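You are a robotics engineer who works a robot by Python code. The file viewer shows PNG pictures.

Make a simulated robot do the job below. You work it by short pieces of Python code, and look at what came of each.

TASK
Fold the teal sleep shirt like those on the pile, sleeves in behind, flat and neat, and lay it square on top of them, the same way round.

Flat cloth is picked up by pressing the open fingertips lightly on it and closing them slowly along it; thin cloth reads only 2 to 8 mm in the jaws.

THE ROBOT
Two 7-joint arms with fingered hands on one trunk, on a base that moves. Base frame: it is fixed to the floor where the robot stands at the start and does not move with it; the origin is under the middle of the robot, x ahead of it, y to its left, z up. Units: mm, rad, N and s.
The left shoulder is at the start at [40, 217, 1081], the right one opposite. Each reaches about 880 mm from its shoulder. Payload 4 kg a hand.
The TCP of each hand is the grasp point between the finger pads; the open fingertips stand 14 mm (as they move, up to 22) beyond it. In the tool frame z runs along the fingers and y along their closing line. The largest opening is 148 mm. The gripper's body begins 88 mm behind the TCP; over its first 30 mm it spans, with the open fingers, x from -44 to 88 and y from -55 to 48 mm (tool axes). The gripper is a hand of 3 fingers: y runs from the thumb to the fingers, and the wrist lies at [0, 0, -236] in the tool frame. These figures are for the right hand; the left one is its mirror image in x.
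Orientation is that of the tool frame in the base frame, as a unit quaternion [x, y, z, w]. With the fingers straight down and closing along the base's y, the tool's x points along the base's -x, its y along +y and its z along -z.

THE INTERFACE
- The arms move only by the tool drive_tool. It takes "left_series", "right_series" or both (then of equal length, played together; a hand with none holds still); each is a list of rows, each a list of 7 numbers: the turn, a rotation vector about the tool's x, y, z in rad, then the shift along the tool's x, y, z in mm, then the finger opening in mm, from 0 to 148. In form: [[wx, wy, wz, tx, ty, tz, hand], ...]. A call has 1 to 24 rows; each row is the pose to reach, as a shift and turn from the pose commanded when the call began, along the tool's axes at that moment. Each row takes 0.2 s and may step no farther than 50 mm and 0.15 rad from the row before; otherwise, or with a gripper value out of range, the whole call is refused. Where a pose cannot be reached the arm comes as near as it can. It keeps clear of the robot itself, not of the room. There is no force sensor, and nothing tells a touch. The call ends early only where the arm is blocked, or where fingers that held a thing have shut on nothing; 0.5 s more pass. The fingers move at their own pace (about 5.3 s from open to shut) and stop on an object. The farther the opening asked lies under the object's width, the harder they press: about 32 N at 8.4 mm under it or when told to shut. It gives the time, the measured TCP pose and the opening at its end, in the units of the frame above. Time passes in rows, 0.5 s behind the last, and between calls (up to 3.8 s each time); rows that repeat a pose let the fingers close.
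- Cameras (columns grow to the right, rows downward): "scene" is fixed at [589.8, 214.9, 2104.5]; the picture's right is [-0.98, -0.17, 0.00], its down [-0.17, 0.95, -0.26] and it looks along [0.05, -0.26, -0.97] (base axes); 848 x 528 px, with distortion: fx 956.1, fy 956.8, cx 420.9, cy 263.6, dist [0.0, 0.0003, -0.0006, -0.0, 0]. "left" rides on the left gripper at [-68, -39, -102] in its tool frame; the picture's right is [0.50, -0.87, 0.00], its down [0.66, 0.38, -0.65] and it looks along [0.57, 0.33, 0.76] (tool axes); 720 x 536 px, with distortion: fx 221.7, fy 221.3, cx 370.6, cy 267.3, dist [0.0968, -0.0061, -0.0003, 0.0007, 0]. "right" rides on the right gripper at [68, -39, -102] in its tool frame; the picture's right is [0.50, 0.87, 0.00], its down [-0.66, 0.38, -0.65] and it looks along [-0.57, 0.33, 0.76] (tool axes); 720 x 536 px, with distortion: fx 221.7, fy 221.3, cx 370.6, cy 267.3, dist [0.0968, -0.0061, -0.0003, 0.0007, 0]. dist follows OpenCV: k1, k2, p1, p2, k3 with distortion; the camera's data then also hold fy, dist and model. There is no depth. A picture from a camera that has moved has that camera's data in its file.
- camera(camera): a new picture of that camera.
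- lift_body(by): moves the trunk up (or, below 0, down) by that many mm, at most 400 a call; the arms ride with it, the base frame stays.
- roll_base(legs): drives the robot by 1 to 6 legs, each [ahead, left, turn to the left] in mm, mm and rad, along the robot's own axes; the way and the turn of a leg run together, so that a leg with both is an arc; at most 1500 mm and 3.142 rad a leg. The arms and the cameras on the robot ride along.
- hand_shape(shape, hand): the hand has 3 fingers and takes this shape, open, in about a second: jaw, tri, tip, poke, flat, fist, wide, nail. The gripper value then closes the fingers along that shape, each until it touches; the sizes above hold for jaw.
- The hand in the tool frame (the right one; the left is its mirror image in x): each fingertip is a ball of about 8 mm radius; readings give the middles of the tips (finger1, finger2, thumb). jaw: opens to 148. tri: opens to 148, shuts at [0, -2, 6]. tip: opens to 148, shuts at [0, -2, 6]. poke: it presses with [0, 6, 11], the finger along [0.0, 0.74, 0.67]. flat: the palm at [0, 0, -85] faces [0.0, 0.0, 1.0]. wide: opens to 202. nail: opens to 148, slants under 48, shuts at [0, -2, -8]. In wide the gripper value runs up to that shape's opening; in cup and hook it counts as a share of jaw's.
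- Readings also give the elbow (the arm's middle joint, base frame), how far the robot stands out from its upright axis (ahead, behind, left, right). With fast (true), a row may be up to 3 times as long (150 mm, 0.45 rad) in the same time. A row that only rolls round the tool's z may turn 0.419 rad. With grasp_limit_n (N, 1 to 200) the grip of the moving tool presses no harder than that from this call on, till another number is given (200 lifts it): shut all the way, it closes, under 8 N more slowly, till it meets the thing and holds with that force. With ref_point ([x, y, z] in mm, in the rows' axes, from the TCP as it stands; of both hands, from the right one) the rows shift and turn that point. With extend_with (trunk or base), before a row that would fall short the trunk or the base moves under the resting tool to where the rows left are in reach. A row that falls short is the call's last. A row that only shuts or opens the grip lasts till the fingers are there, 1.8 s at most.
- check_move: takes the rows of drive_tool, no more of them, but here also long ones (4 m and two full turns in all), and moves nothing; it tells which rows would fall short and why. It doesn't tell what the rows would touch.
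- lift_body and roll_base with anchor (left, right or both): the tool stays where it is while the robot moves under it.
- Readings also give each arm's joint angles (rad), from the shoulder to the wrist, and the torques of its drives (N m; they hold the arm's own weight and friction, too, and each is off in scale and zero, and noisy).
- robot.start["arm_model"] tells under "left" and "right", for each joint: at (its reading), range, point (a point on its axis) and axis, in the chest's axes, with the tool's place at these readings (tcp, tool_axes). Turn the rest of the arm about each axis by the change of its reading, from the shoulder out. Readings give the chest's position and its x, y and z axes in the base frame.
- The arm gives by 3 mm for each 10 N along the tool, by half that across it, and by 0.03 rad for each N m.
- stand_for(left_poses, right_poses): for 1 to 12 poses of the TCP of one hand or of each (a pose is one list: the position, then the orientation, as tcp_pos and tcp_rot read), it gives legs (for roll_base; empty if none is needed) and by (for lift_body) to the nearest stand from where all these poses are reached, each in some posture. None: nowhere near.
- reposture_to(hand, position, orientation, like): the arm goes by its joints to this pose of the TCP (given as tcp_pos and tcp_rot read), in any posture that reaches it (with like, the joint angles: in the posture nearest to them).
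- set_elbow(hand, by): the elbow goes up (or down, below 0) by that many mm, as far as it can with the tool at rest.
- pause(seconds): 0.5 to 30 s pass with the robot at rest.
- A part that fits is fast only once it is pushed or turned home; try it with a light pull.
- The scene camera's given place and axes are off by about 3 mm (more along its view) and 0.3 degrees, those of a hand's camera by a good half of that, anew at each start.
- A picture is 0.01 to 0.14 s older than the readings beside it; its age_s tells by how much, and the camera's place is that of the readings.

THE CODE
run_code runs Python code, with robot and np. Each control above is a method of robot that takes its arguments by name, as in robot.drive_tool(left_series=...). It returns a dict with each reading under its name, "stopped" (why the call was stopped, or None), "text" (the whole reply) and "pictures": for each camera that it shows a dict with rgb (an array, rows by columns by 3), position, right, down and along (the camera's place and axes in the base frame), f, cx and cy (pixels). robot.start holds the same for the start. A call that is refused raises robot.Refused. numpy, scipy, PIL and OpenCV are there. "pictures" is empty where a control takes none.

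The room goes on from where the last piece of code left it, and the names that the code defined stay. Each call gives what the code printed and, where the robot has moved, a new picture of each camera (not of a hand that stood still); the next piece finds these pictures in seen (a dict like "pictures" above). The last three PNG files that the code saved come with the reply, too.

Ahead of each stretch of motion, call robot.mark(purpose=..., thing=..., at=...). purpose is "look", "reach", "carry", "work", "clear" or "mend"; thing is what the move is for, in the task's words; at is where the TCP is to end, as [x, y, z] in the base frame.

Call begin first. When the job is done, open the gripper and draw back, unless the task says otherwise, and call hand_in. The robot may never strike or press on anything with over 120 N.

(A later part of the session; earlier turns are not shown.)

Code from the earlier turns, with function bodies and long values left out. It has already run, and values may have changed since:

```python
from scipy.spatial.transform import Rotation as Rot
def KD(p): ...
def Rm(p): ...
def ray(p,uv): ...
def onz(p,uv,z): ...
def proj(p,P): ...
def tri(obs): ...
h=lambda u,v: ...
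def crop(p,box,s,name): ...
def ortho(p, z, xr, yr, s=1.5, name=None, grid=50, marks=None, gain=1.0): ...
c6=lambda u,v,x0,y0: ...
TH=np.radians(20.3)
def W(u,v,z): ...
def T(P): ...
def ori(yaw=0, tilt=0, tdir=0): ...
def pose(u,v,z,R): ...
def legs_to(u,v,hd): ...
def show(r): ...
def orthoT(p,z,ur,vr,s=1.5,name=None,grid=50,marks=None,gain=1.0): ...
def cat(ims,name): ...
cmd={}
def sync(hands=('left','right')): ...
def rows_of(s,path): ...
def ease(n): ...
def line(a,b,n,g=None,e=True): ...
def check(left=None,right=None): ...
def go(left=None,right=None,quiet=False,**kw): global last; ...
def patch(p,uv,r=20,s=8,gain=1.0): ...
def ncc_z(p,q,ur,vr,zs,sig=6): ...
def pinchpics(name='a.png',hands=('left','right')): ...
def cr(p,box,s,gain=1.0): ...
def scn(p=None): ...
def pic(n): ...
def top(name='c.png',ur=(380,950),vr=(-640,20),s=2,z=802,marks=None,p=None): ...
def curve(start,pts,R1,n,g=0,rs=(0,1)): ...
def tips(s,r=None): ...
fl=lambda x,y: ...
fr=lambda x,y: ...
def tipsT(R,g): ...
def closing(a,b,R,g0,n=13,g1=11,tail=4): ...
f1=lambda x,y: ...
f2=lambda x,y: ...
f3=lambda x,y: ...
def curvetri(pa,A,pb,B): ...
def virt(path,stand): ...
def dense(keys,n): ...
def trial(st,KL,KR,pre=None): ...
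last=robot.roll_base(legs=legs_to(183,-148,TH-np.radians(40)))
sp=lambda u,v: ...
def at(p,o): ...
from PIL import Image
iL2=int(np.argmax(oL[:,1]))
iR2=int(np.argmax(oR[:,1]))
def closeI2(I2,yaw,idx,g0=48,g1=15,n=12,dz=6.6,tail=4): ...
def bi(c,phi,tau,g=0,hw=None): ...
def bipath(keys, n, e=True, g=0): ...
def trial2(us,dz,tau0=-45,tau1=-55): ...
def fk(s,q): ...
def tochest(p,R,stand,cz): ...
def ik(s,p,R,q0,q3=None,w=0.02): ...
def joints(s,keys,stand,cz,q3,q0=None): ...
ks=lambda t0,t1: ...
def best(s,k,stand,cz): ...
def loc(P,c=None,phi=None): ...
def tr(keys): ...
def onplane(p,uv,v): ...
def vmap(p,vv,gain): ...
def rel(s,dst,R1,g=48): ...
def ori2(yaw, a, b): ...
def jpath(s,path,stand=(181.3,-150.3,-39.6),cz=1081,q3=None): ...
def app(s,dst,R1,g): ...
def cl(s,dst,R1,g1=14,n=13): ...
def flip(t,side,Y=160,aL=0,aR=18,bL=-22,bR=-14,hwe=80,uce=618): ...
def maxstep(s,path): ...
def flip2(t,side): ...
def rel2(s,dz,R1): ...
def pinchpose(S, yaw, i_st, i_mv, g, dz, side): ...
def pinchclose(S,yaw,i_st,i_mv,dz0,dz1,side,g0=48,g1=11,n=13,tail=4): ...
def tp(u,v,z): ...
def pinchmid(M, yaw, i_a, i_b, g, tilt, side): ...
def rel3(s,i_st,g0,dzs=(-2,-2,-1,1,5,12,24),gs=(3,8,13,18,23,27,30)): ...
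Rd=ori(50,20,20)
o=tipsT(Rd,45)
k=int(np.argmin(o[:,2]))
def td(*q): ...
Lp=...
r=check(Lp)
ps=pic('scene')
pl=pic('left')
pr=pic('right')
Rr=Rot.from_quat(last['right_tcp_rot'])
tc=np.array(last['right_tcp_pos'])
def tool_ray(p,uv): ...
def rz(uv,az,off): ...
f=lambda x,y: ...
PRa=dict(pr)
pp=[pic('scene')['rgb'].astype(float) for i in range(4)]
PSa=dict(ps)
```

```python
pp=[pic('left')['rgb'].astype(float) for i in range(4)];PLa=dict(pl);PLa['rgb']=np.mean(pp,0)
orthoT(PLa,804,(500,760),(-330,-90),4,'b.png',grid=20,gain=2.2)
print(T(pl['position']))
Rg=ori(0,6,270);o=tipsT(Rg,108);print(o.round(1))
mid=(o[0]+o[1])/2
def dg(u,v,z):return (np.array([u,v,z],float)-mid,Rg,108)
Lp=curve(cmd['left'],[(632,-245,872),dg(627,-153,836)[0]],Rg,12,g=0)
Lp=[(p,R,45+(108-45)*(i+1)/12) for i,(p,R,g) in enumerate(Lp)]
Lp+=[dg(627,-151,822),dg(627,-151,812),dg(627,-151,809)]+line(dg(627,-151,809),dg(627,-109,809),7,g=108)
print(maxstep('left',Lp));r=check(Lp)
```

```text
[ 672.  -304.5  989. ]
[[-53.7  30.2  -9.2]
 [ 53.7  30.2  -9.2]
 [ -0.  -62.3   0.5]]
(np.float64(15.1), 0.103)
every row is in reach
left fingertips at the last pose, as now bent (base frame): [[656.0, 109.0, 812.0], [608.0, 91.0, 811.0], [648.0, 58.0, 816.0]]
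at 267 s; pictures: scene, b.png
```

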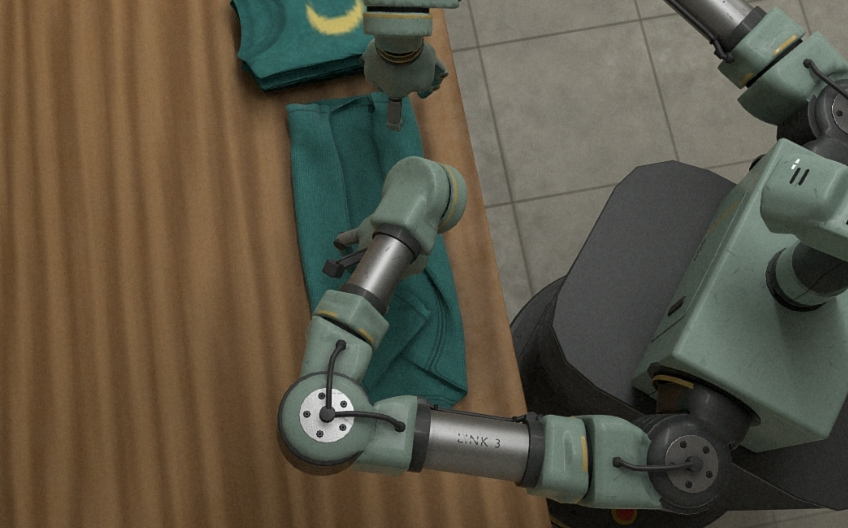

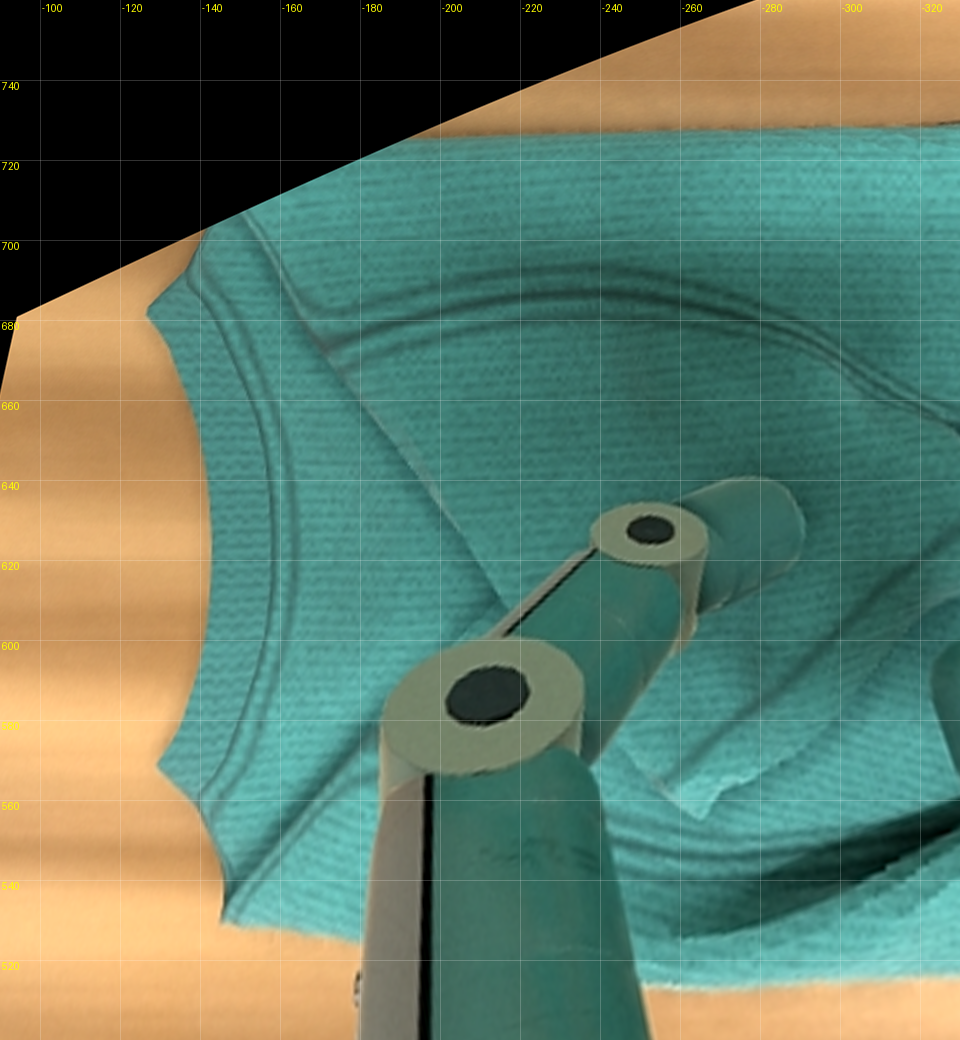

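```python
Lp=curve(cmd['left'],[(632,-245,872),dg(626,-153,836)[0]],Rg,12,g=0)
Lp=[(p,R,45+(108-45)*(i+1)/12) for i,(p,R,g) in enumerate(Lp)]
Lp+=[dg(626,-152,823),dg(626,-152,813),dg(626,-152,809.2)]+line(dg(626,-152,809.2),dg(626,-108,809.0),8,g=108)
robot.mark(purpose='work',thing='teal sleep shirt: slide it clear of the pile to make room for the hem fold',at=list(map(float,W(*Lp[-1][0]))))
go(Lp);print(tips('left').round(1))
PL35=pic('left');PR35=pic('right');PS35=pic('scene')
top('c.png',ur=(440,820),vr=(-660,-60),s=2.5,z=805,p=PS35)
cr(PR35,(120,0,500,400),3,1.5).save('a.png')
```

```text
stopped None t 272.1 base [ 181.3 -150.3] -19.3 chest z 1076.9
left tcp [ 627.2 -138.   819.8] gap 108.4 tips [[-53.2, 31.4, 6.2], [54.9, 30.9, 5.7], [0.2, -62.0, 5.9]] 
   q [1.66, 1.255, -1.766, 2.438, -2.169, 1.646, -0.183] tq [11.84, -0.32, 5.56, 0.28, 0.16, 0.33, -0.29] elbow [ 678.2  161.7 1084. ]
right tcp [ 551.9 -561.   880.5] gap 45.7 tips [[26.7, 14.5, 6.3], [-27.1, 14.5, 5.9], [-0.3, -30.6, 6.0]] 
   q [1.67, 0.363, -1.6, 1.466, -2.101, 1.923, 0.656] tq [15.56, -3.48, 4.39, 0.49, -0.17, -0.2, -0.12] elbow [ 280.6 -642.3 1112. ]
left meas-cmd [1.2 0.2 1.6] rot err 0.002
right meas-cmd [-0.1  1.   0.5] rot err 0.006
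[[ 680.4 -107.5  810.3]
 [ 572.3 -107.7  810.9]
 [ 626.9 -200.2  820.5]]
at 272 s; pictures: scene, left, c.png, a.png
```

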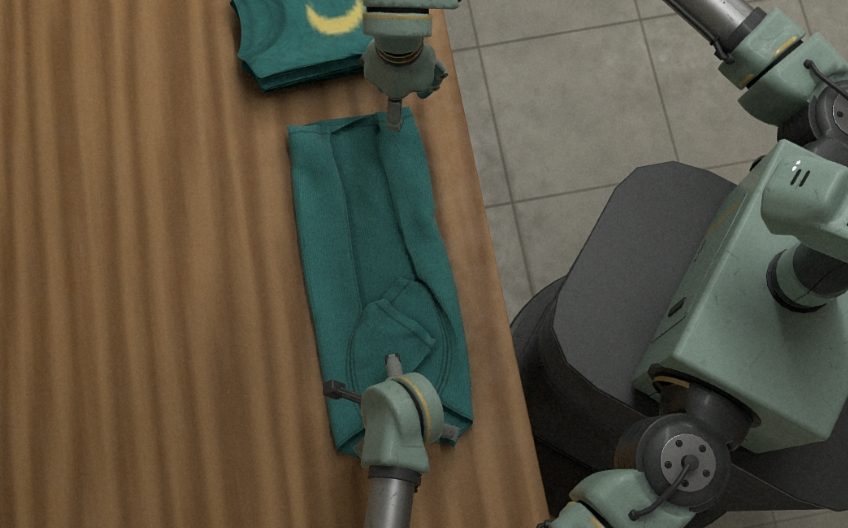

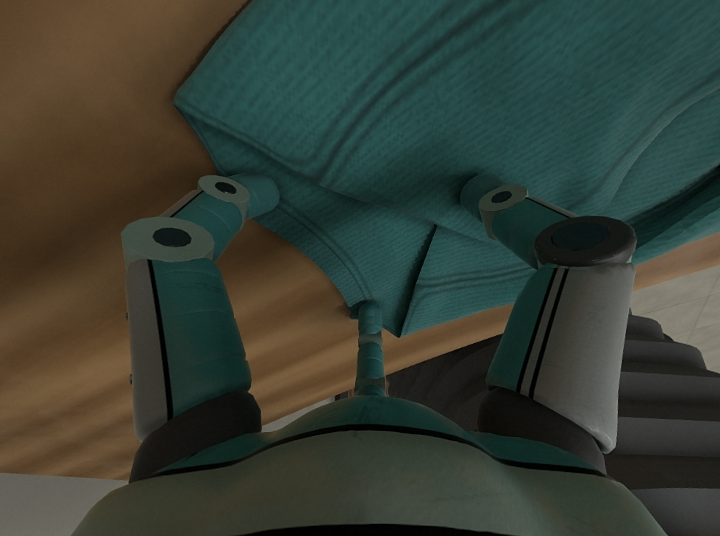

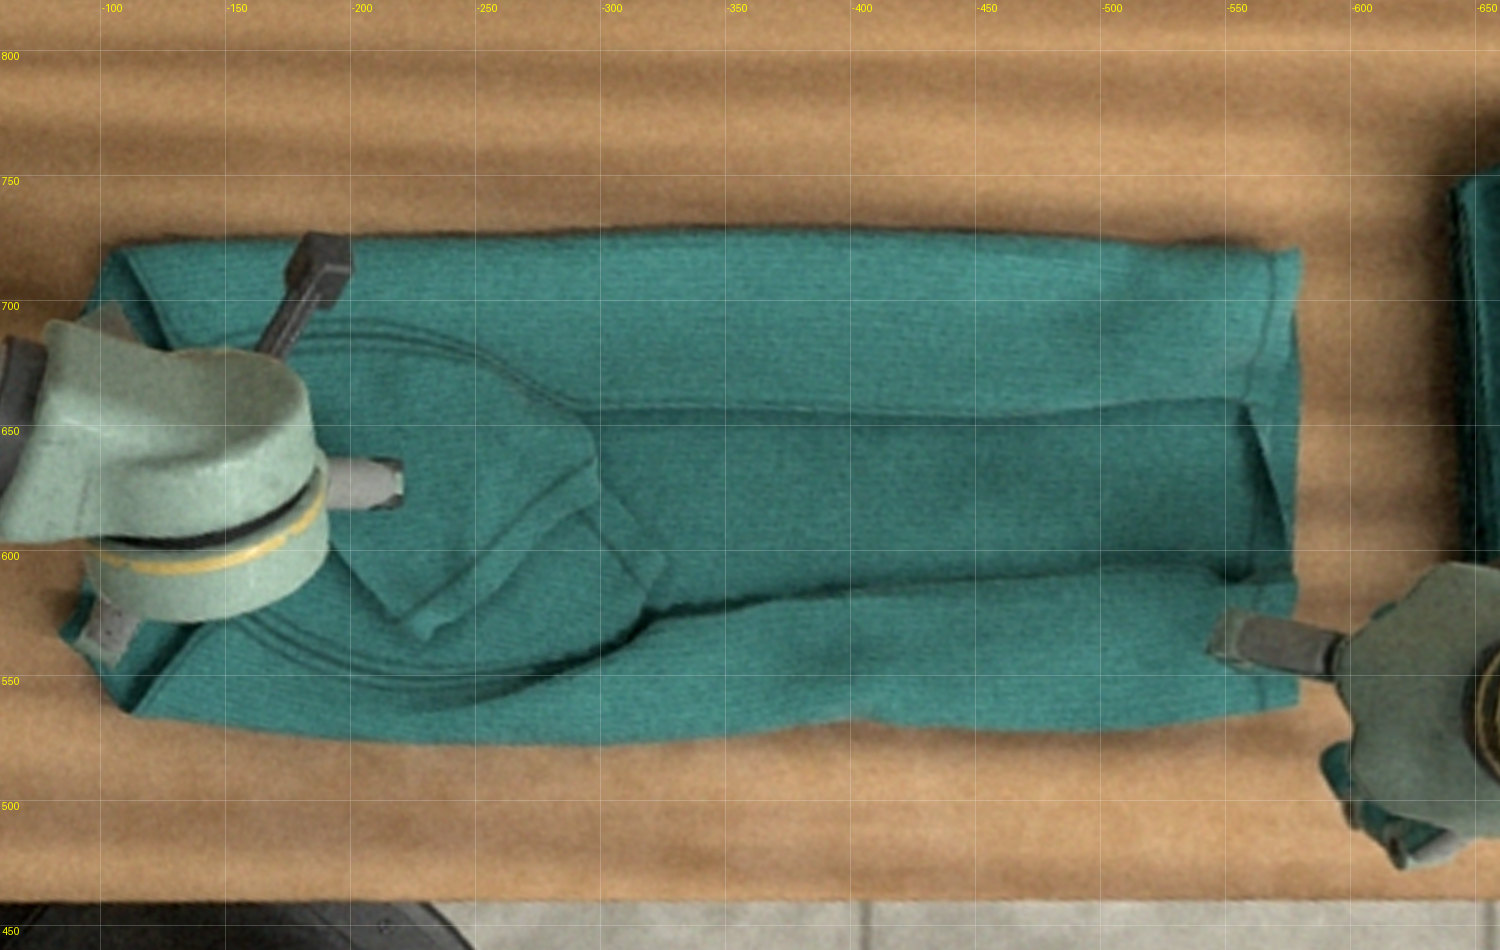

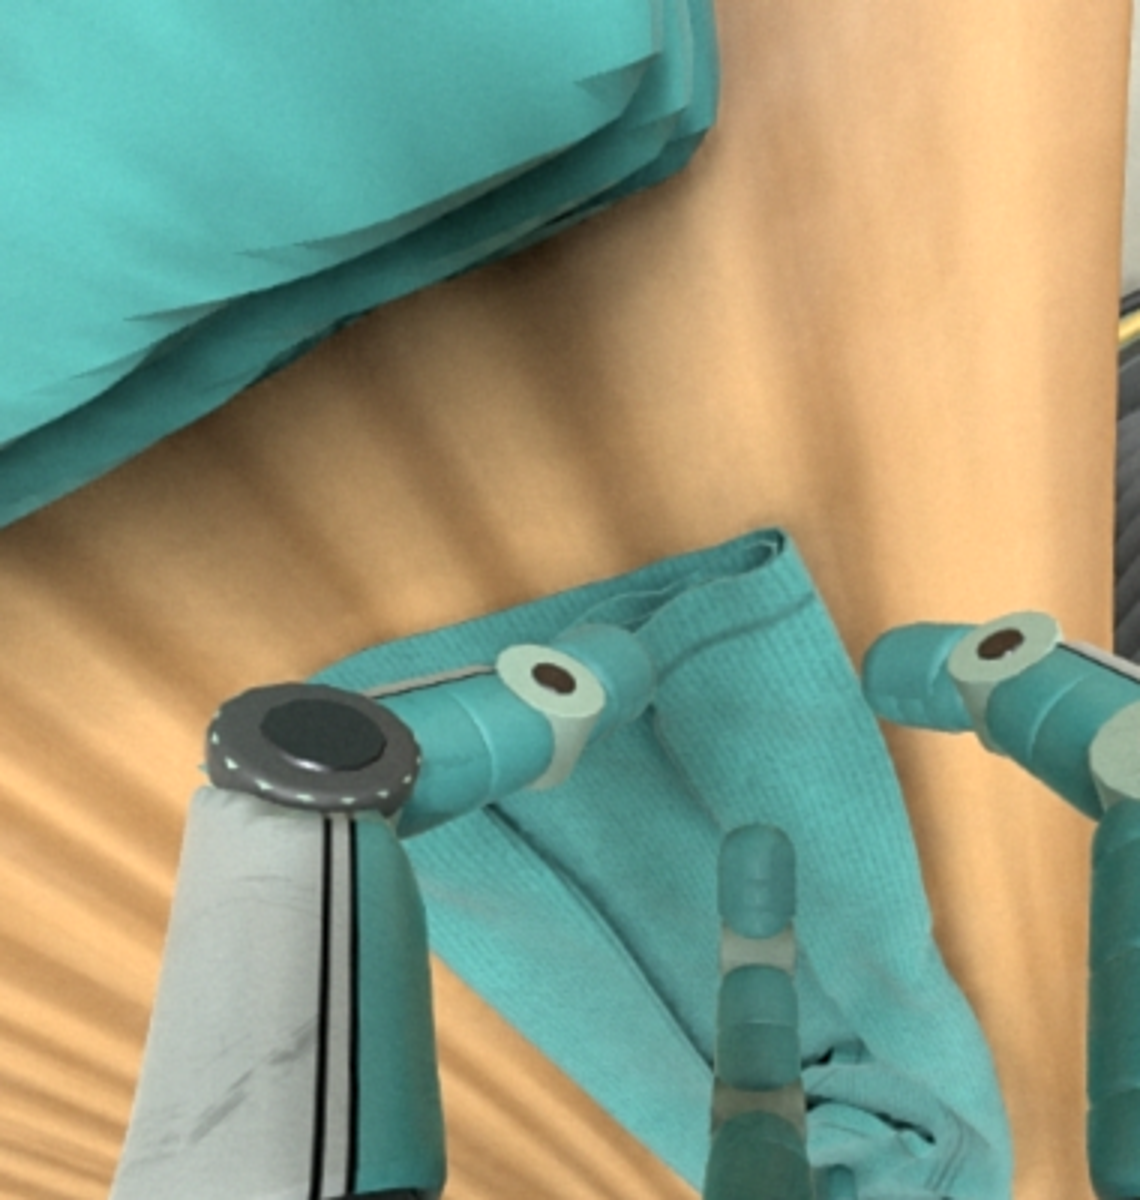

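```python
def poseI2(I2,yaw,idx,g,dz):
    d=np.sqrt(3)*(8+g/2);R=ori(yaw,np.degrees(np.arcsin(dz/d)),88);return (np.array(I2,float)-tipsT(R,g)[idx],R,g)
hL=poseI2((700,-543,842),-32,iL2,42,3.2);hR=poseI2((553,-542,842),28,iR2,42,3.2)
print(iL2,iR2,(hL[0]+tipsT(hL[1],42)).round(1),(hR[0]+tipsT(hR[1],42)).round(1))
p,R,_=cmd['left']
Lp=[(p+[0,0,7],R,108),(p+[0,-2,22],R,108)]
c=curve(Lp[-1],[p+[8,-40,55],(668,-340,895),(705,-520,874),hL[0]],hL[1],16,g=0)
Lp+=[(a,b,max(42,108-5*(i+1))) for i,(a,b,g) in enumerate(c)]
Rp=[cmd['right']]*9+line(cmd['right'],hR,9,g=42)
print(maxstep('left',Lp),maxstep('right',Rp))
r=check(Lp,Rp)
if 'every row' in r['text']:
    robot.mark(purpose='reach',thing='teal sleep shirt, hem corners',at=list(map(float,W(*(hL[0]-[0,0,30])))))
    go(Lp,Rp)
    PL36=pic('left');PR36=pic('right');PS36=pic('scene')
    top('c.png',ur=(440,820),vr=(-660,-60),s=2.5,z=805,p=PS36)
    cat([orthoT(PL36,806,(630,770),(-640,-500),5,grid=20,gain=2.0),orthoT(PR36,806,(480,620),(-640,-500),5,grid=20,gain=1.3)],'b.png')
    print(T(PL36['position']),T(PR36['position']))
```

```text
0 1 [[ 700.  -543.   842. ]
 [ 742.6 -569.6  840.4]
 [ 698.2 -593.1  838.8]] [[ 508.7 -565.5  840.4]
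 [ 553.  -542.   842. ]
 [ 551.3 -592.1  838.8]]
(np.float64(40.3), 0.048) (np.float64(5.4), 0.032)
left hand would fall short: row 16, 17, 18 (row 16: the arm is stretched; short by 4.0 mm and 0.0 rad; no clear posture reaches the last pose from here; it does with the base 71.0 mm ahead and -71.0 to the left; it does with the tool turned by [-0.436, -0.279, 0.0] rad about the base axes; with extend_with the robot looks for a place from which the rows are in reach)
left fingertips at the last pose, as now bent (base frame): [[926.0, -267.0, 842.0], [820.0, -245.0, 846.0], [854.0, -347.0, 839.0]]
right fingertips at the last pose, as now bent (base frame): [[671.0, -355.0, 841.0], [707.0, -315.0, 842.0], [723.0, -366.0, 839.0]]
at 272 s; pictures: scene
```

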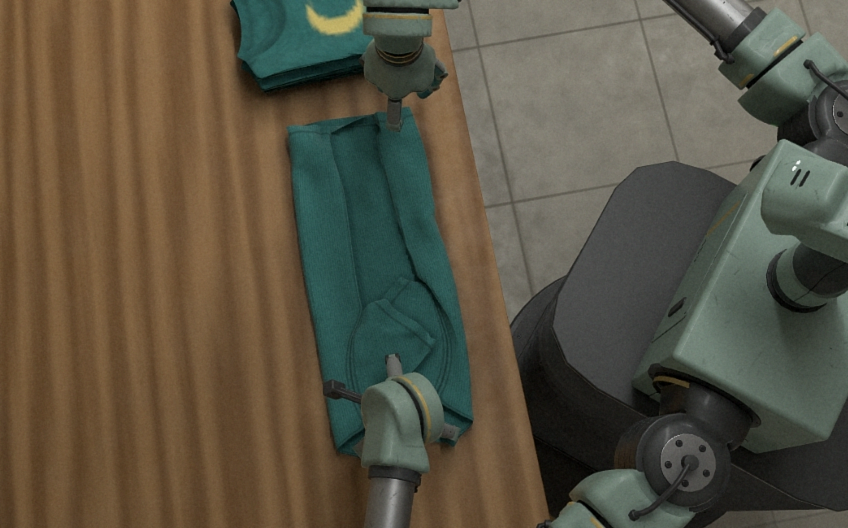

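```python
gL=poseI2((700,-543,812),-32,iL2,42,3.2);gR=poseI2((553,-542,812),28,iR2,42,3.2)
RLs=ori(-32,22,88);RRs=ori(28,22,88)
KL=[hL,gL,(np.array([705,-345,945.]),ori(-32),0),(np.array([705,-190,850.]),ori(-32),0),(np.array([700,-85,845.]),RLs,48)]
KR=[hR,gR,(np.array([548,-345,945.]),ori(28),0),(np.array([548,-190,850.]),ori(28),0),(np.array([550,-85,845.]),RRs,48)]
for st in [(195,-185,-40),(200,-175,-45),(200,-160,-50),(200,-195,-40),(200,-205,-35),(200,-140,-55),(190,-180,-45)]:
    l=virt(KL,(st[0],st[1],st[2]));r_=virt(KR,(st[0],st[1],st[2]))
    res=robot.check_move(left_series=rows_of('left',l),right_series=rows_of('right',r_))
    print('==',st,' | '.join(x[:170] for x in res['text'].split('\n') if 'fingertips' not in x))
```

```text
== (195, -185, -40) right hand would fall short: row 5 (row 5: joint 2 at its end (1 is at the shoulder); short by 83.0 mm and 0.297 rad; no clear posture reaches the last pose from here; it
== (200, -175, -45) right hand would fall short: row 4, 5 (row 4: joint 2 at its end (1 is at the shoulder); short by 22.0 mm and 0.0 rad; no clear posture reaches the last pose from here; i
== (200, -160, -50) right hand would fall short: row 4, 5 (row 4: joint 2 at its end (1 is at the shoulder); short by 42.0 mm and 0.0 rad; no clear posture reaches the last pose from here; i
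== (200, -195, -40) right hand would fall short: row 4, 5 (row 4: joint 2 at its end (1 is at the shoulder); short by 9.0 mm and 0.0 rad; no clear posture reaches the last pose from here; it
== (200, -205, -35) right hand would fall short: row 5 (row 5: joint 2 at its end (1 is at the shoulder); short by 17.0 mm and 0.052 rad; the last pose is in reach with the trunk moved by 50
== (200, -140, -55) right hand would fall short: row 4, 5 (row 4: joint 2 at its end (1 is at the shoulder); short by 58.0 mm and 0.017 rad; no clear posture reaches the last pose from here;
== (190, -180, -45) right hand would fall short: row 4, 5 (row 4: joint 2 at its end (1 is at the shoulder); short by 33.0 mm and 0.0 rad; no clear posture reaches the last pose from here; i
at 272 s; pictures: scene
```

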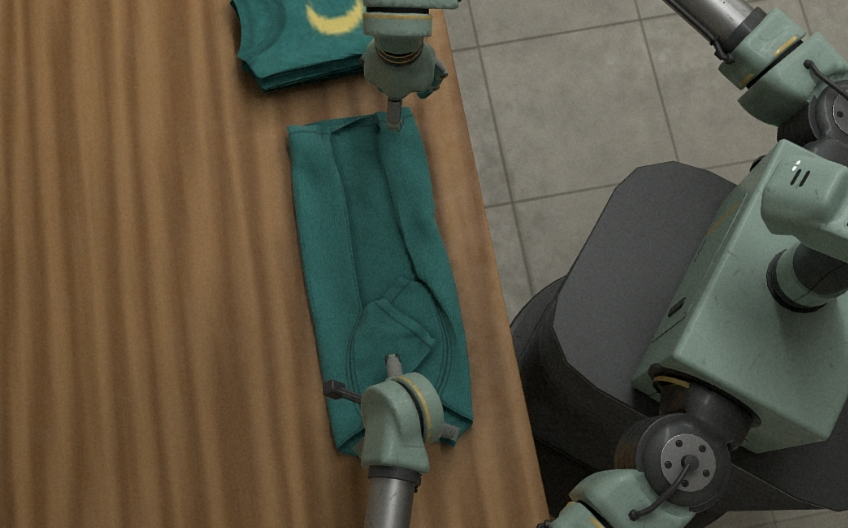

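```python
KR=[hR,gR,(np.array([548,-345,945.]),ori(28),0),(np.array([548,-180,850.]),ori(28),0),(np.array([552,-165,850.]),ori(28,10,88),48),(np.array([555,-90,845.]),RRs,48)]
KL=[hL,gL,(np.array([705,-345,945.]),ori(-32),0),(np.array([705,-180,850.]),ori(-32),0),(np.array([700,-165,850.]),ori(-32,10,88),48),(np.array([700,-90,845.]),RLs,48)]
for st in [(190,-205,-35),(180,-215,-35),(195,-220,-30),(185,-230,-30),(170,-240,-30),(190,-245,-25),(175,-255,-25),(195,-195,-36)]:
    l=virt(KL,st);r_=virt(KR,st)
    res=robot.check_move(left_series=rows_of('left',l),right_series=rows_of('right',r_))
    print('==',st,' | '.join(x[:200] for x in res['text'].split('\n') if 'fingertips' not in x))
```

```text
== (190, -205, -35) right hand would fall short: row 6 (row 6: joint 2 at its end (1 is at the shoulder); short by 8.0 mm and 0.017 rad; the last pose is in reach with the trunk moved by 50.0 mm; with extend_with the rob
== (180, -215, -35) right hand would fall short: row 4, 6 (row 4: joint 2 at its end (1 is at the shoulder); short by 15.0 mm and 0.0 rad; no clear posture reaches the last pose from here; it does with the base 71.0 mm a
== (195, -220, -30) left hand would fall short: row 1, 2 (row 1: the arm is stretched; short by 3.0 mm and 0.0 rad; another posture of the arm reaches the last pose; with extend_with the robot looks for a place from whic
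== (185, -230, -30) every row is in reach
== (170, -240, -30) right hand would fall short: row 4, 6 (row 4: joint 2 at its end (1 is at the shoulder); short by 11.0 mm and 0.017 rad; no clear posture reaches the last pose from here; it does with the base 71.0 mm
== (190, -245, -25) left hand would fall short: row 1, 2 (row 1: joint 2 at its end (1 is at the shoulder); short by 5.0 mm and 0.0 rad; another posture of the arm reaches the last pose; with extend_with the robot looks 
== (175, -255, -25) left hand would fall short: row 1, 2 (row 1: joint 2 at its end (1 is at the shoulder); short by 5.0 mm and 0.0 rad; another posture of the arm reaches the last pose; with extend_with the robot looks 
== (195, -195, -36) every row is in reach
at 272 s; pictures: scene
```

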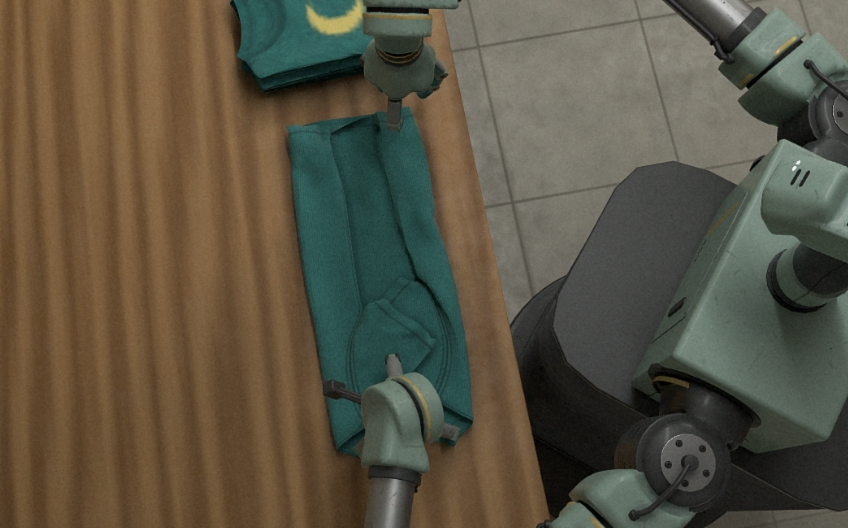

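```python
st=(196,-197,-36)
hL=poseI2((700,-543,848),-32,iL2,42,3.2);hR=poseI2((553,-542,848),28,iR2,42,3.2)
vL=virt([hL],st)[0];vR=virt([hR],st)[0];print(vL[0].round(),vR[0].round())
p,R,_=cmd['left']
Lp=[(p+[0,0,7],R,108),(p+[0,-2,22],R,108)]
c=curve(Lp[-1],[p+[6,-40,55],(650,-340,895),vL[0]+[-8,55,22],vL[0]],vL[1],15,g=0)
Lp+=[(a,b,max(42,108-5*(i+1))) for i,(a,b,g) in enumerate(c)]
Rp=[cmd['right']]*8+line(cmd['right'],vR,9,g=42)
print(maxstep('left',Lp),maxstep('right',Rp))
r=check(Lp,Rp)
if 'every row' in r['text']:
    robot.mark(purpose='reach',thing='teal sleep shirt, hem corners',at=list(map(float,W(*gL[0]))))
    go(Lp,Rp,quiet=True)
    last=robot.roll_base(legs=legs_to(st[0],st[1],TH+np.radians(st[2])));show(last);sync()
    PL36=pic('left');PR36=pic('right');PS36=pic('scene')
    top('c.png',ur=(440,820),vr=(-660,-60),s=2.5,z=805,p=PS36)
    cat([orthoT(PL36,806,(630,770),(-640,-500),5,grid=20,gain=2.0),orthoT(PR36,806,(480,620),(-640,-500),5,grid=20,gain=1.3)],'b.png')
    print(T(PL36['position']),T(PR36['position']))
```

```text
[ 674. -554.  852.] [ 499. -541.  852.]
(np.float64(40.2), 0.057) (np.float64(9.3), 0.041)
every row is in reach
left fingertips at the last pose, as now bent (base frame): [[885.0, -270.0, 848.0], [781.0, -241.0, 852.0], [808.0, -345.0, 845.0]]
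right fingertips at the last pose, as now bent (base frame): [[625.0, -342.0, 846.0], [663.0, -304.0, 848.0], [677.0, -356.0, 845.0]]
stopped None t 278.1 base [ 198.8 -193.3] -15.6 chest z 1076.8
left tcp [ 714.8 -572.3  854.7] gap 42.1 tips [[-25.2, 14.1, 5.4], [25.6, 15.0, 6.6], [0.5, -28.6, 5.8]] 
   q [1.656, -0.201, -1.895, 0.393, -1.866, 1.908, -1.543] tq [30.0, -0.14, 3.45, -2.12, 0.15, 0.12, -0.29] elbow [ 583.7 -333.2 1098. ]
right tcp [ 537.  -567.5  852.7] gap 41.8 tips [[24.2, 15.2, 6.6], [-24.8, 14.2, 6.7], [-0.5, -28.8, 6.7]] 
   q [1.569, 0.497, -1.524, 1.73, -2.138, 1.922, 1.063] tq [14.14, -2.63, 4.44, 0.69, -0.07, -0.23, -0.11] elbow [ 287.2 -710.8 1078. ]
[ 751.4 -646.8  952.5] [ 495.  -640.7  950.5]
at 278 s; pictures: scene, right, left, c.png, b.png
```

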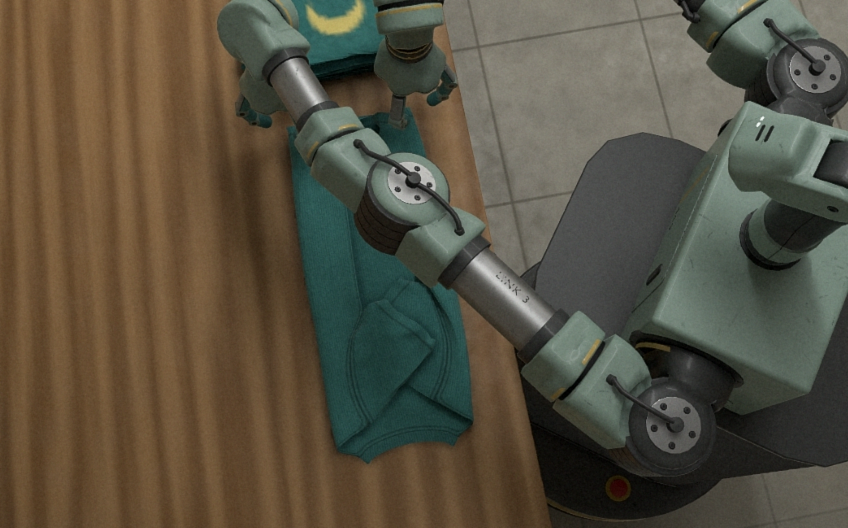

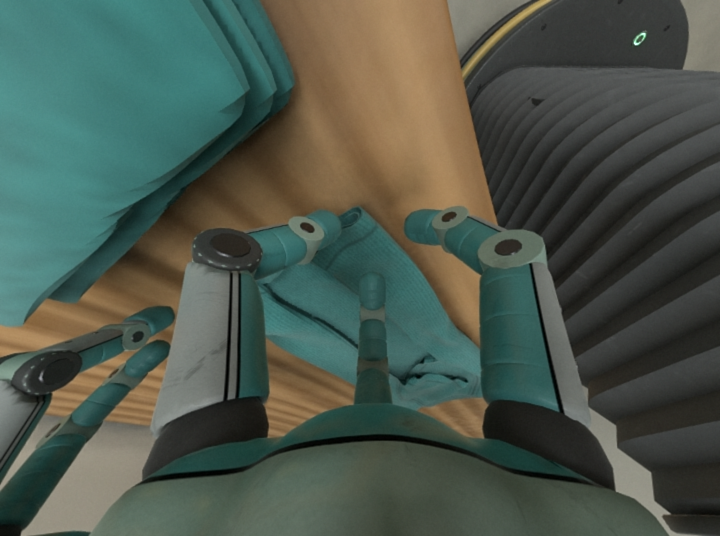

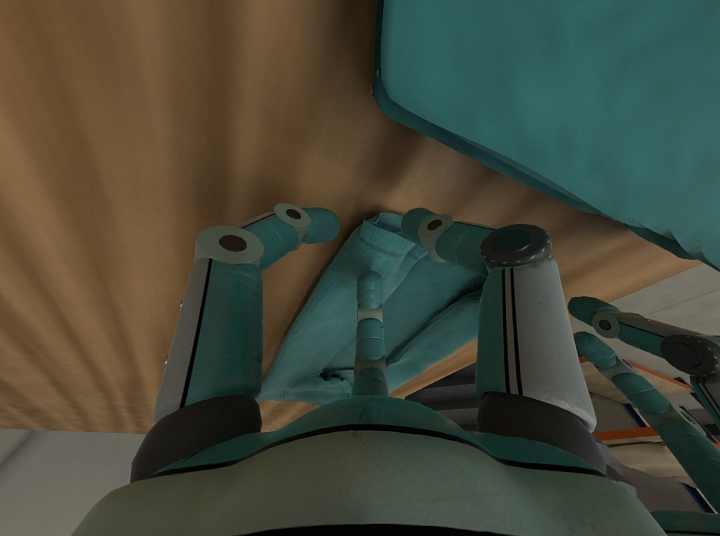

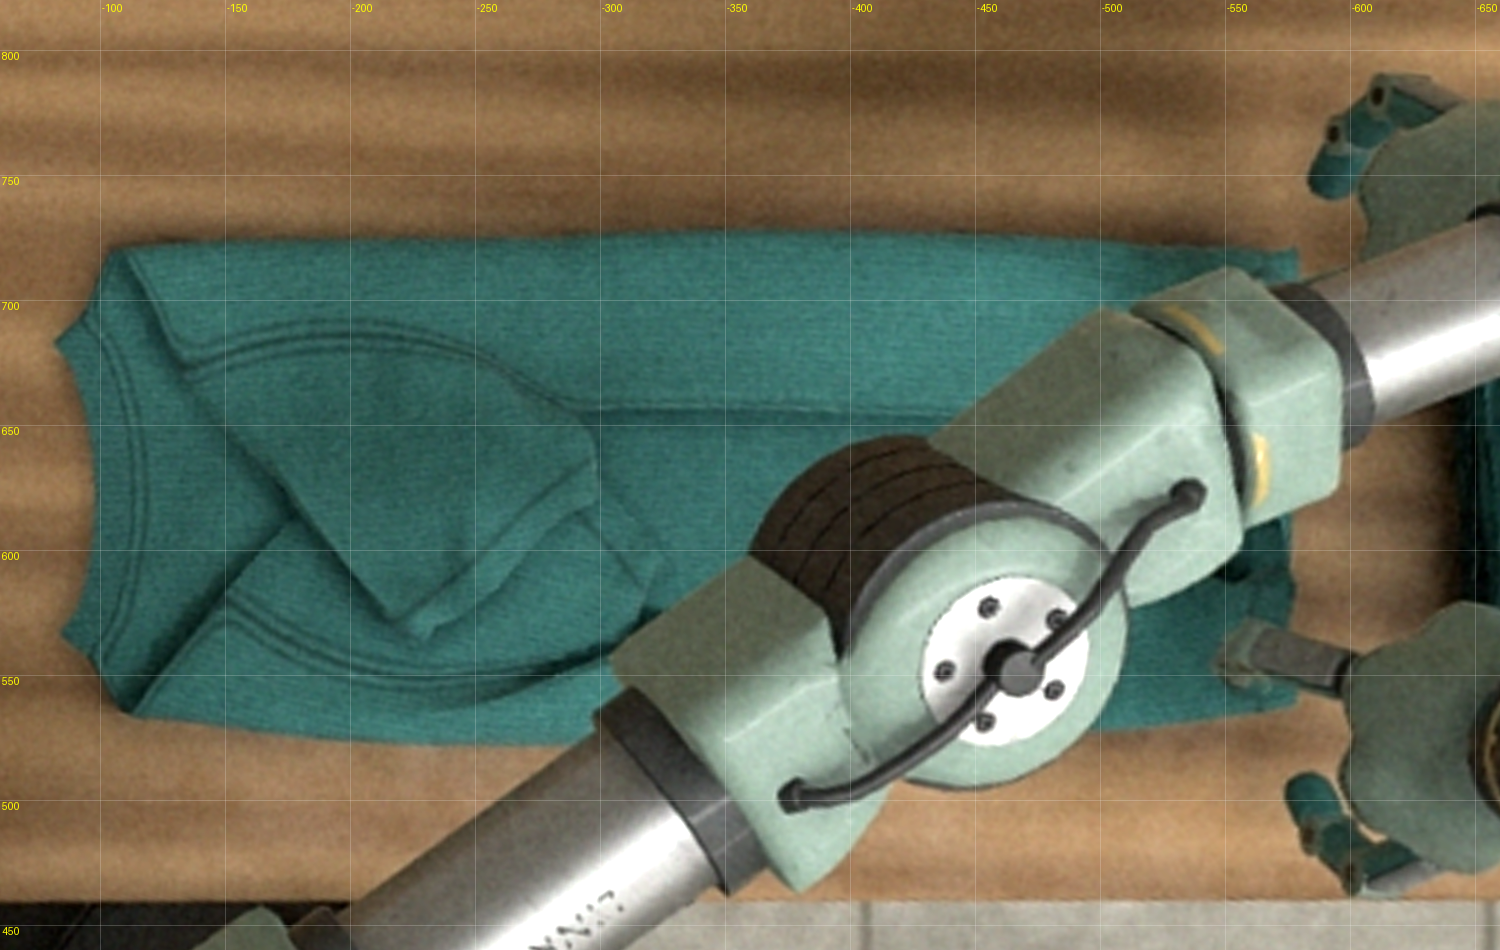

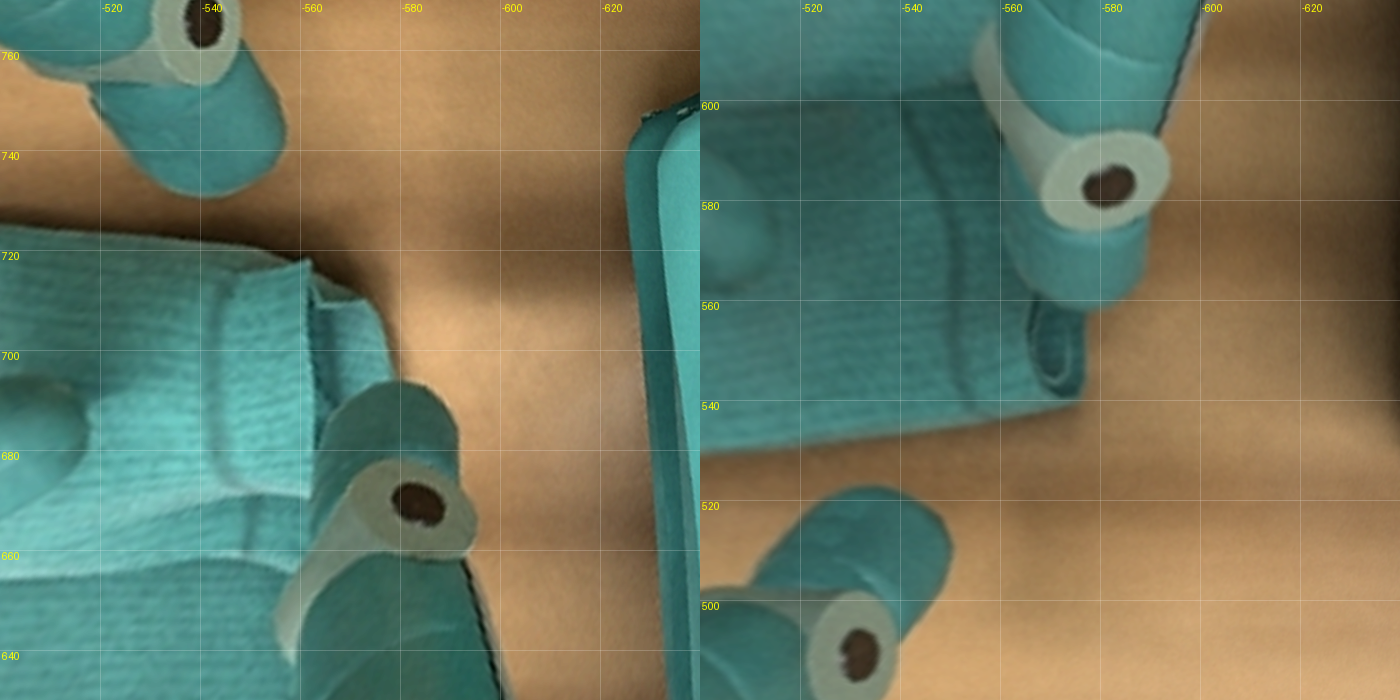

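```python
I2L=np.array([699,-544,812.0]);I2R=np.array([554,-544,812.0])
gL=poseI2(I2L,-32,iL2,42,3.0);gR=poseI2(I2R,28,iR2,42,3.0)
cmd['left']=(cmd['left'][0],cmd['left'][1],42);cmd['right']=(cmd['right'][0],cmd['right'][1],42)
Lp=line(cmd['left'],gL,6,g=42);Rp=line(cmd['right'],gR,6,g=42)
r=check(Lp,Rp)
if 'every row' in r['text']:
    go(Lp,Rp);print(tips('left').round(1),tips('right').round(1))
    PL37=pic('left');PR37=pic('right')
    cat([cr(PL37,(270,160,470,340),4.4,2.0),cr(PR37,(270,160,470,340),4.4,1.3)],'a.png')
```

```text
every row is in reach
left fingertips at the last pose, as now bent (base frame): [[891.0, -276.0, 810.0], [843.0, -265.0, 812.0], [858.0, -313.0, 809.0]]
right fingertips at the last pose, as now bent (base frame): [[675.0, -355.0, 810.0], [709.0, -318.0, 812.0], [724.0, -365.0, 809.0]]
stopped None t 279.9 base [ 198.8 -193.3] -15.6 chest z 1076.9
left tcp [ 712.3 -569.3  817.6] gap 42.1 tips [[-25.2, 14.1, 5.4], [25.1, 14.4, 5.9], [0.5, -28.6, 5.8]] 
   q [1.602, -0.168, -1.883, 0.473, -1.871, 1.824, -1.452] tq [27.83, -0.46, 3.57, -1.57, 0.17, 0.03, -0.29] elbow [ 593.7 -326.2 1080. ]
right tcp [ 538.1 -568.9  817.3] gap 41.9 tips [[24.2, 15.2, 6.6], [-24.8, 14.2, 6.7], [-0.5, -28.8, 6.7]] 
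   q [1.503, 0.496, -1.541, 1.719, -2.175, 1.864, 1.077] tq [13.44, -2.28, 4.08, 0.97, -0.12, -0.17, -0.12] elbow [ 287.2 -710.8 1056. ]
left meas-cmd [-0.3  0.6  1.1] rot err 0.003
right meas-cmd [-0.5 -0.   0.8] rot err 0.007
[[ 741.2 -570.4  812.2]
 [ 698.8 -543.4  813.2]
 [ 696.7 -592.8  810.3]] [[ 509.6 -566.5  810.8]
 [ 553.3 -544.3  812.2]
 [ 552.2 -593.6  809. ]]
at 280 s; pictures: scene, right, left, a.png
```

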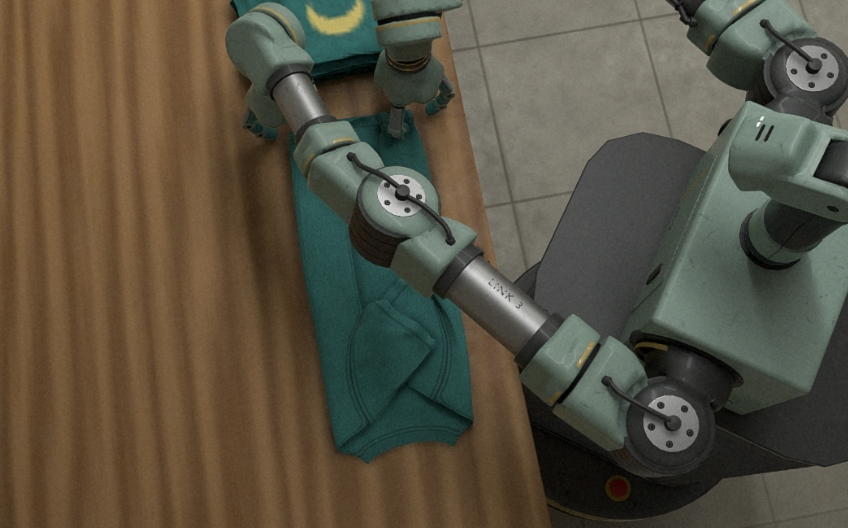

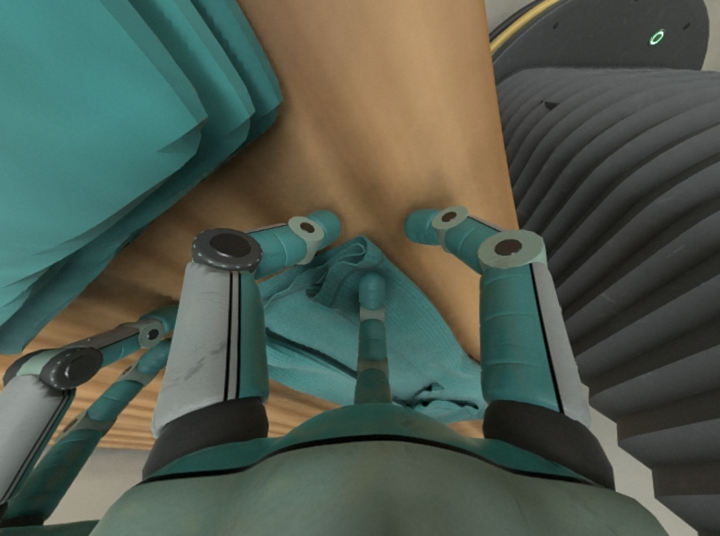

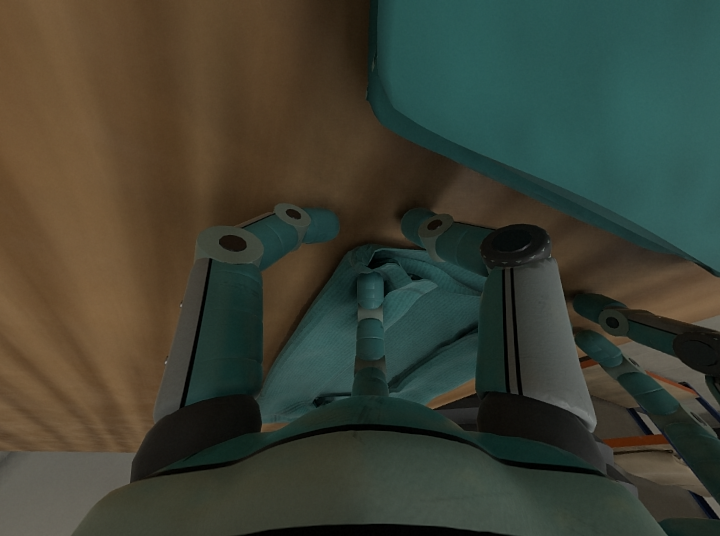

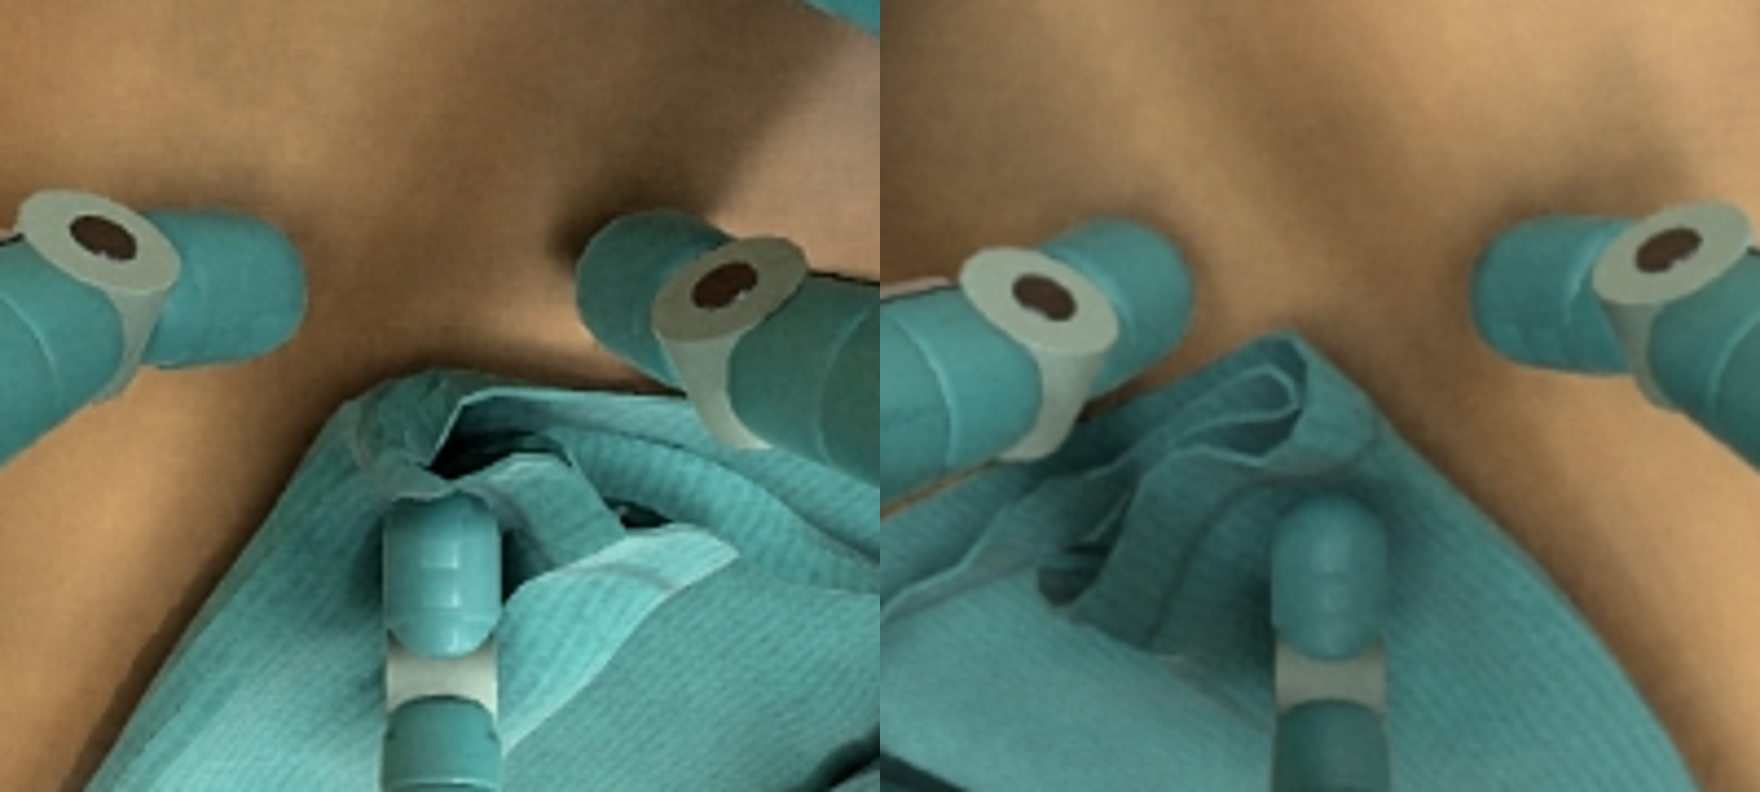

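```python
Lp=closeI2(I2L+[0,0,-0.5],-32,iL2,g0=42,g1=11,n=11,dz=2.8);Rp=closeI2(I2R,28,iR2,g0=42,g1=11,n=11,dz=2.8)
go(Lp,Rp,grasp_limit_n=7);print(tips('left').round(1),tips('right').round(1))
PL38=pic('left');PR38=pic('right')
cat([cr(PL38,(270,160,470,340),4.4,2.0),cr(PR38,(270,160,470,340),4.4,1.3)],'a.png')
```

```text
stopped None t 284.2 base [ 198.8 -193.3] -15.6 chest z 1076.9
left tcp [ 704.7 -555.9  816.5] gap 13.7 tips [[-7.8, 4.0, 2.9], [8.7, 6.1, 4.2], [-0.4, -11.1, 4.1]] 
   q [1.62, -0.141, -1.909, 0.571, -1.881, 1.859, -1.405] tq [28.56, -0.18, 4.38, -1.55, 0.13, 0.12, -0.26] elbow [ 600.6 -319.2 1085. ]
right tcp [ 547.  -556.3  816.7] gap 16.4 tips [[7.6, 4.1, 3.2], [-9.0, 4.1, 2.9], [0.3, -12.2, 4.3]] 
   q [1.482, 0.473, -1.513, 1.681, -2.138, 1.852, 1.066] tq [14.19, -3.36, 4.37, 1.22, -0.09, -0.17, -0.07] elbow [ 293.1 -706.6 1050. ]
left meas-cmd [-0.6  0.6  0.4] rot err 0.003
right meas-cmd [ 0.1 -0.2  0.1] rot err 0.003
[[ 713.5 -556.3  813.6]
 [ 700.6 -545.7  813.4]
 [ 699.2 -565.   811.3]] [[ 538.3 -555.9  813.5]
 [ 553.  -548.2  814.8]
 [ 552.4 -566.6  811.1]]
at 284 s; pictures: scene, right, left, a.png
```

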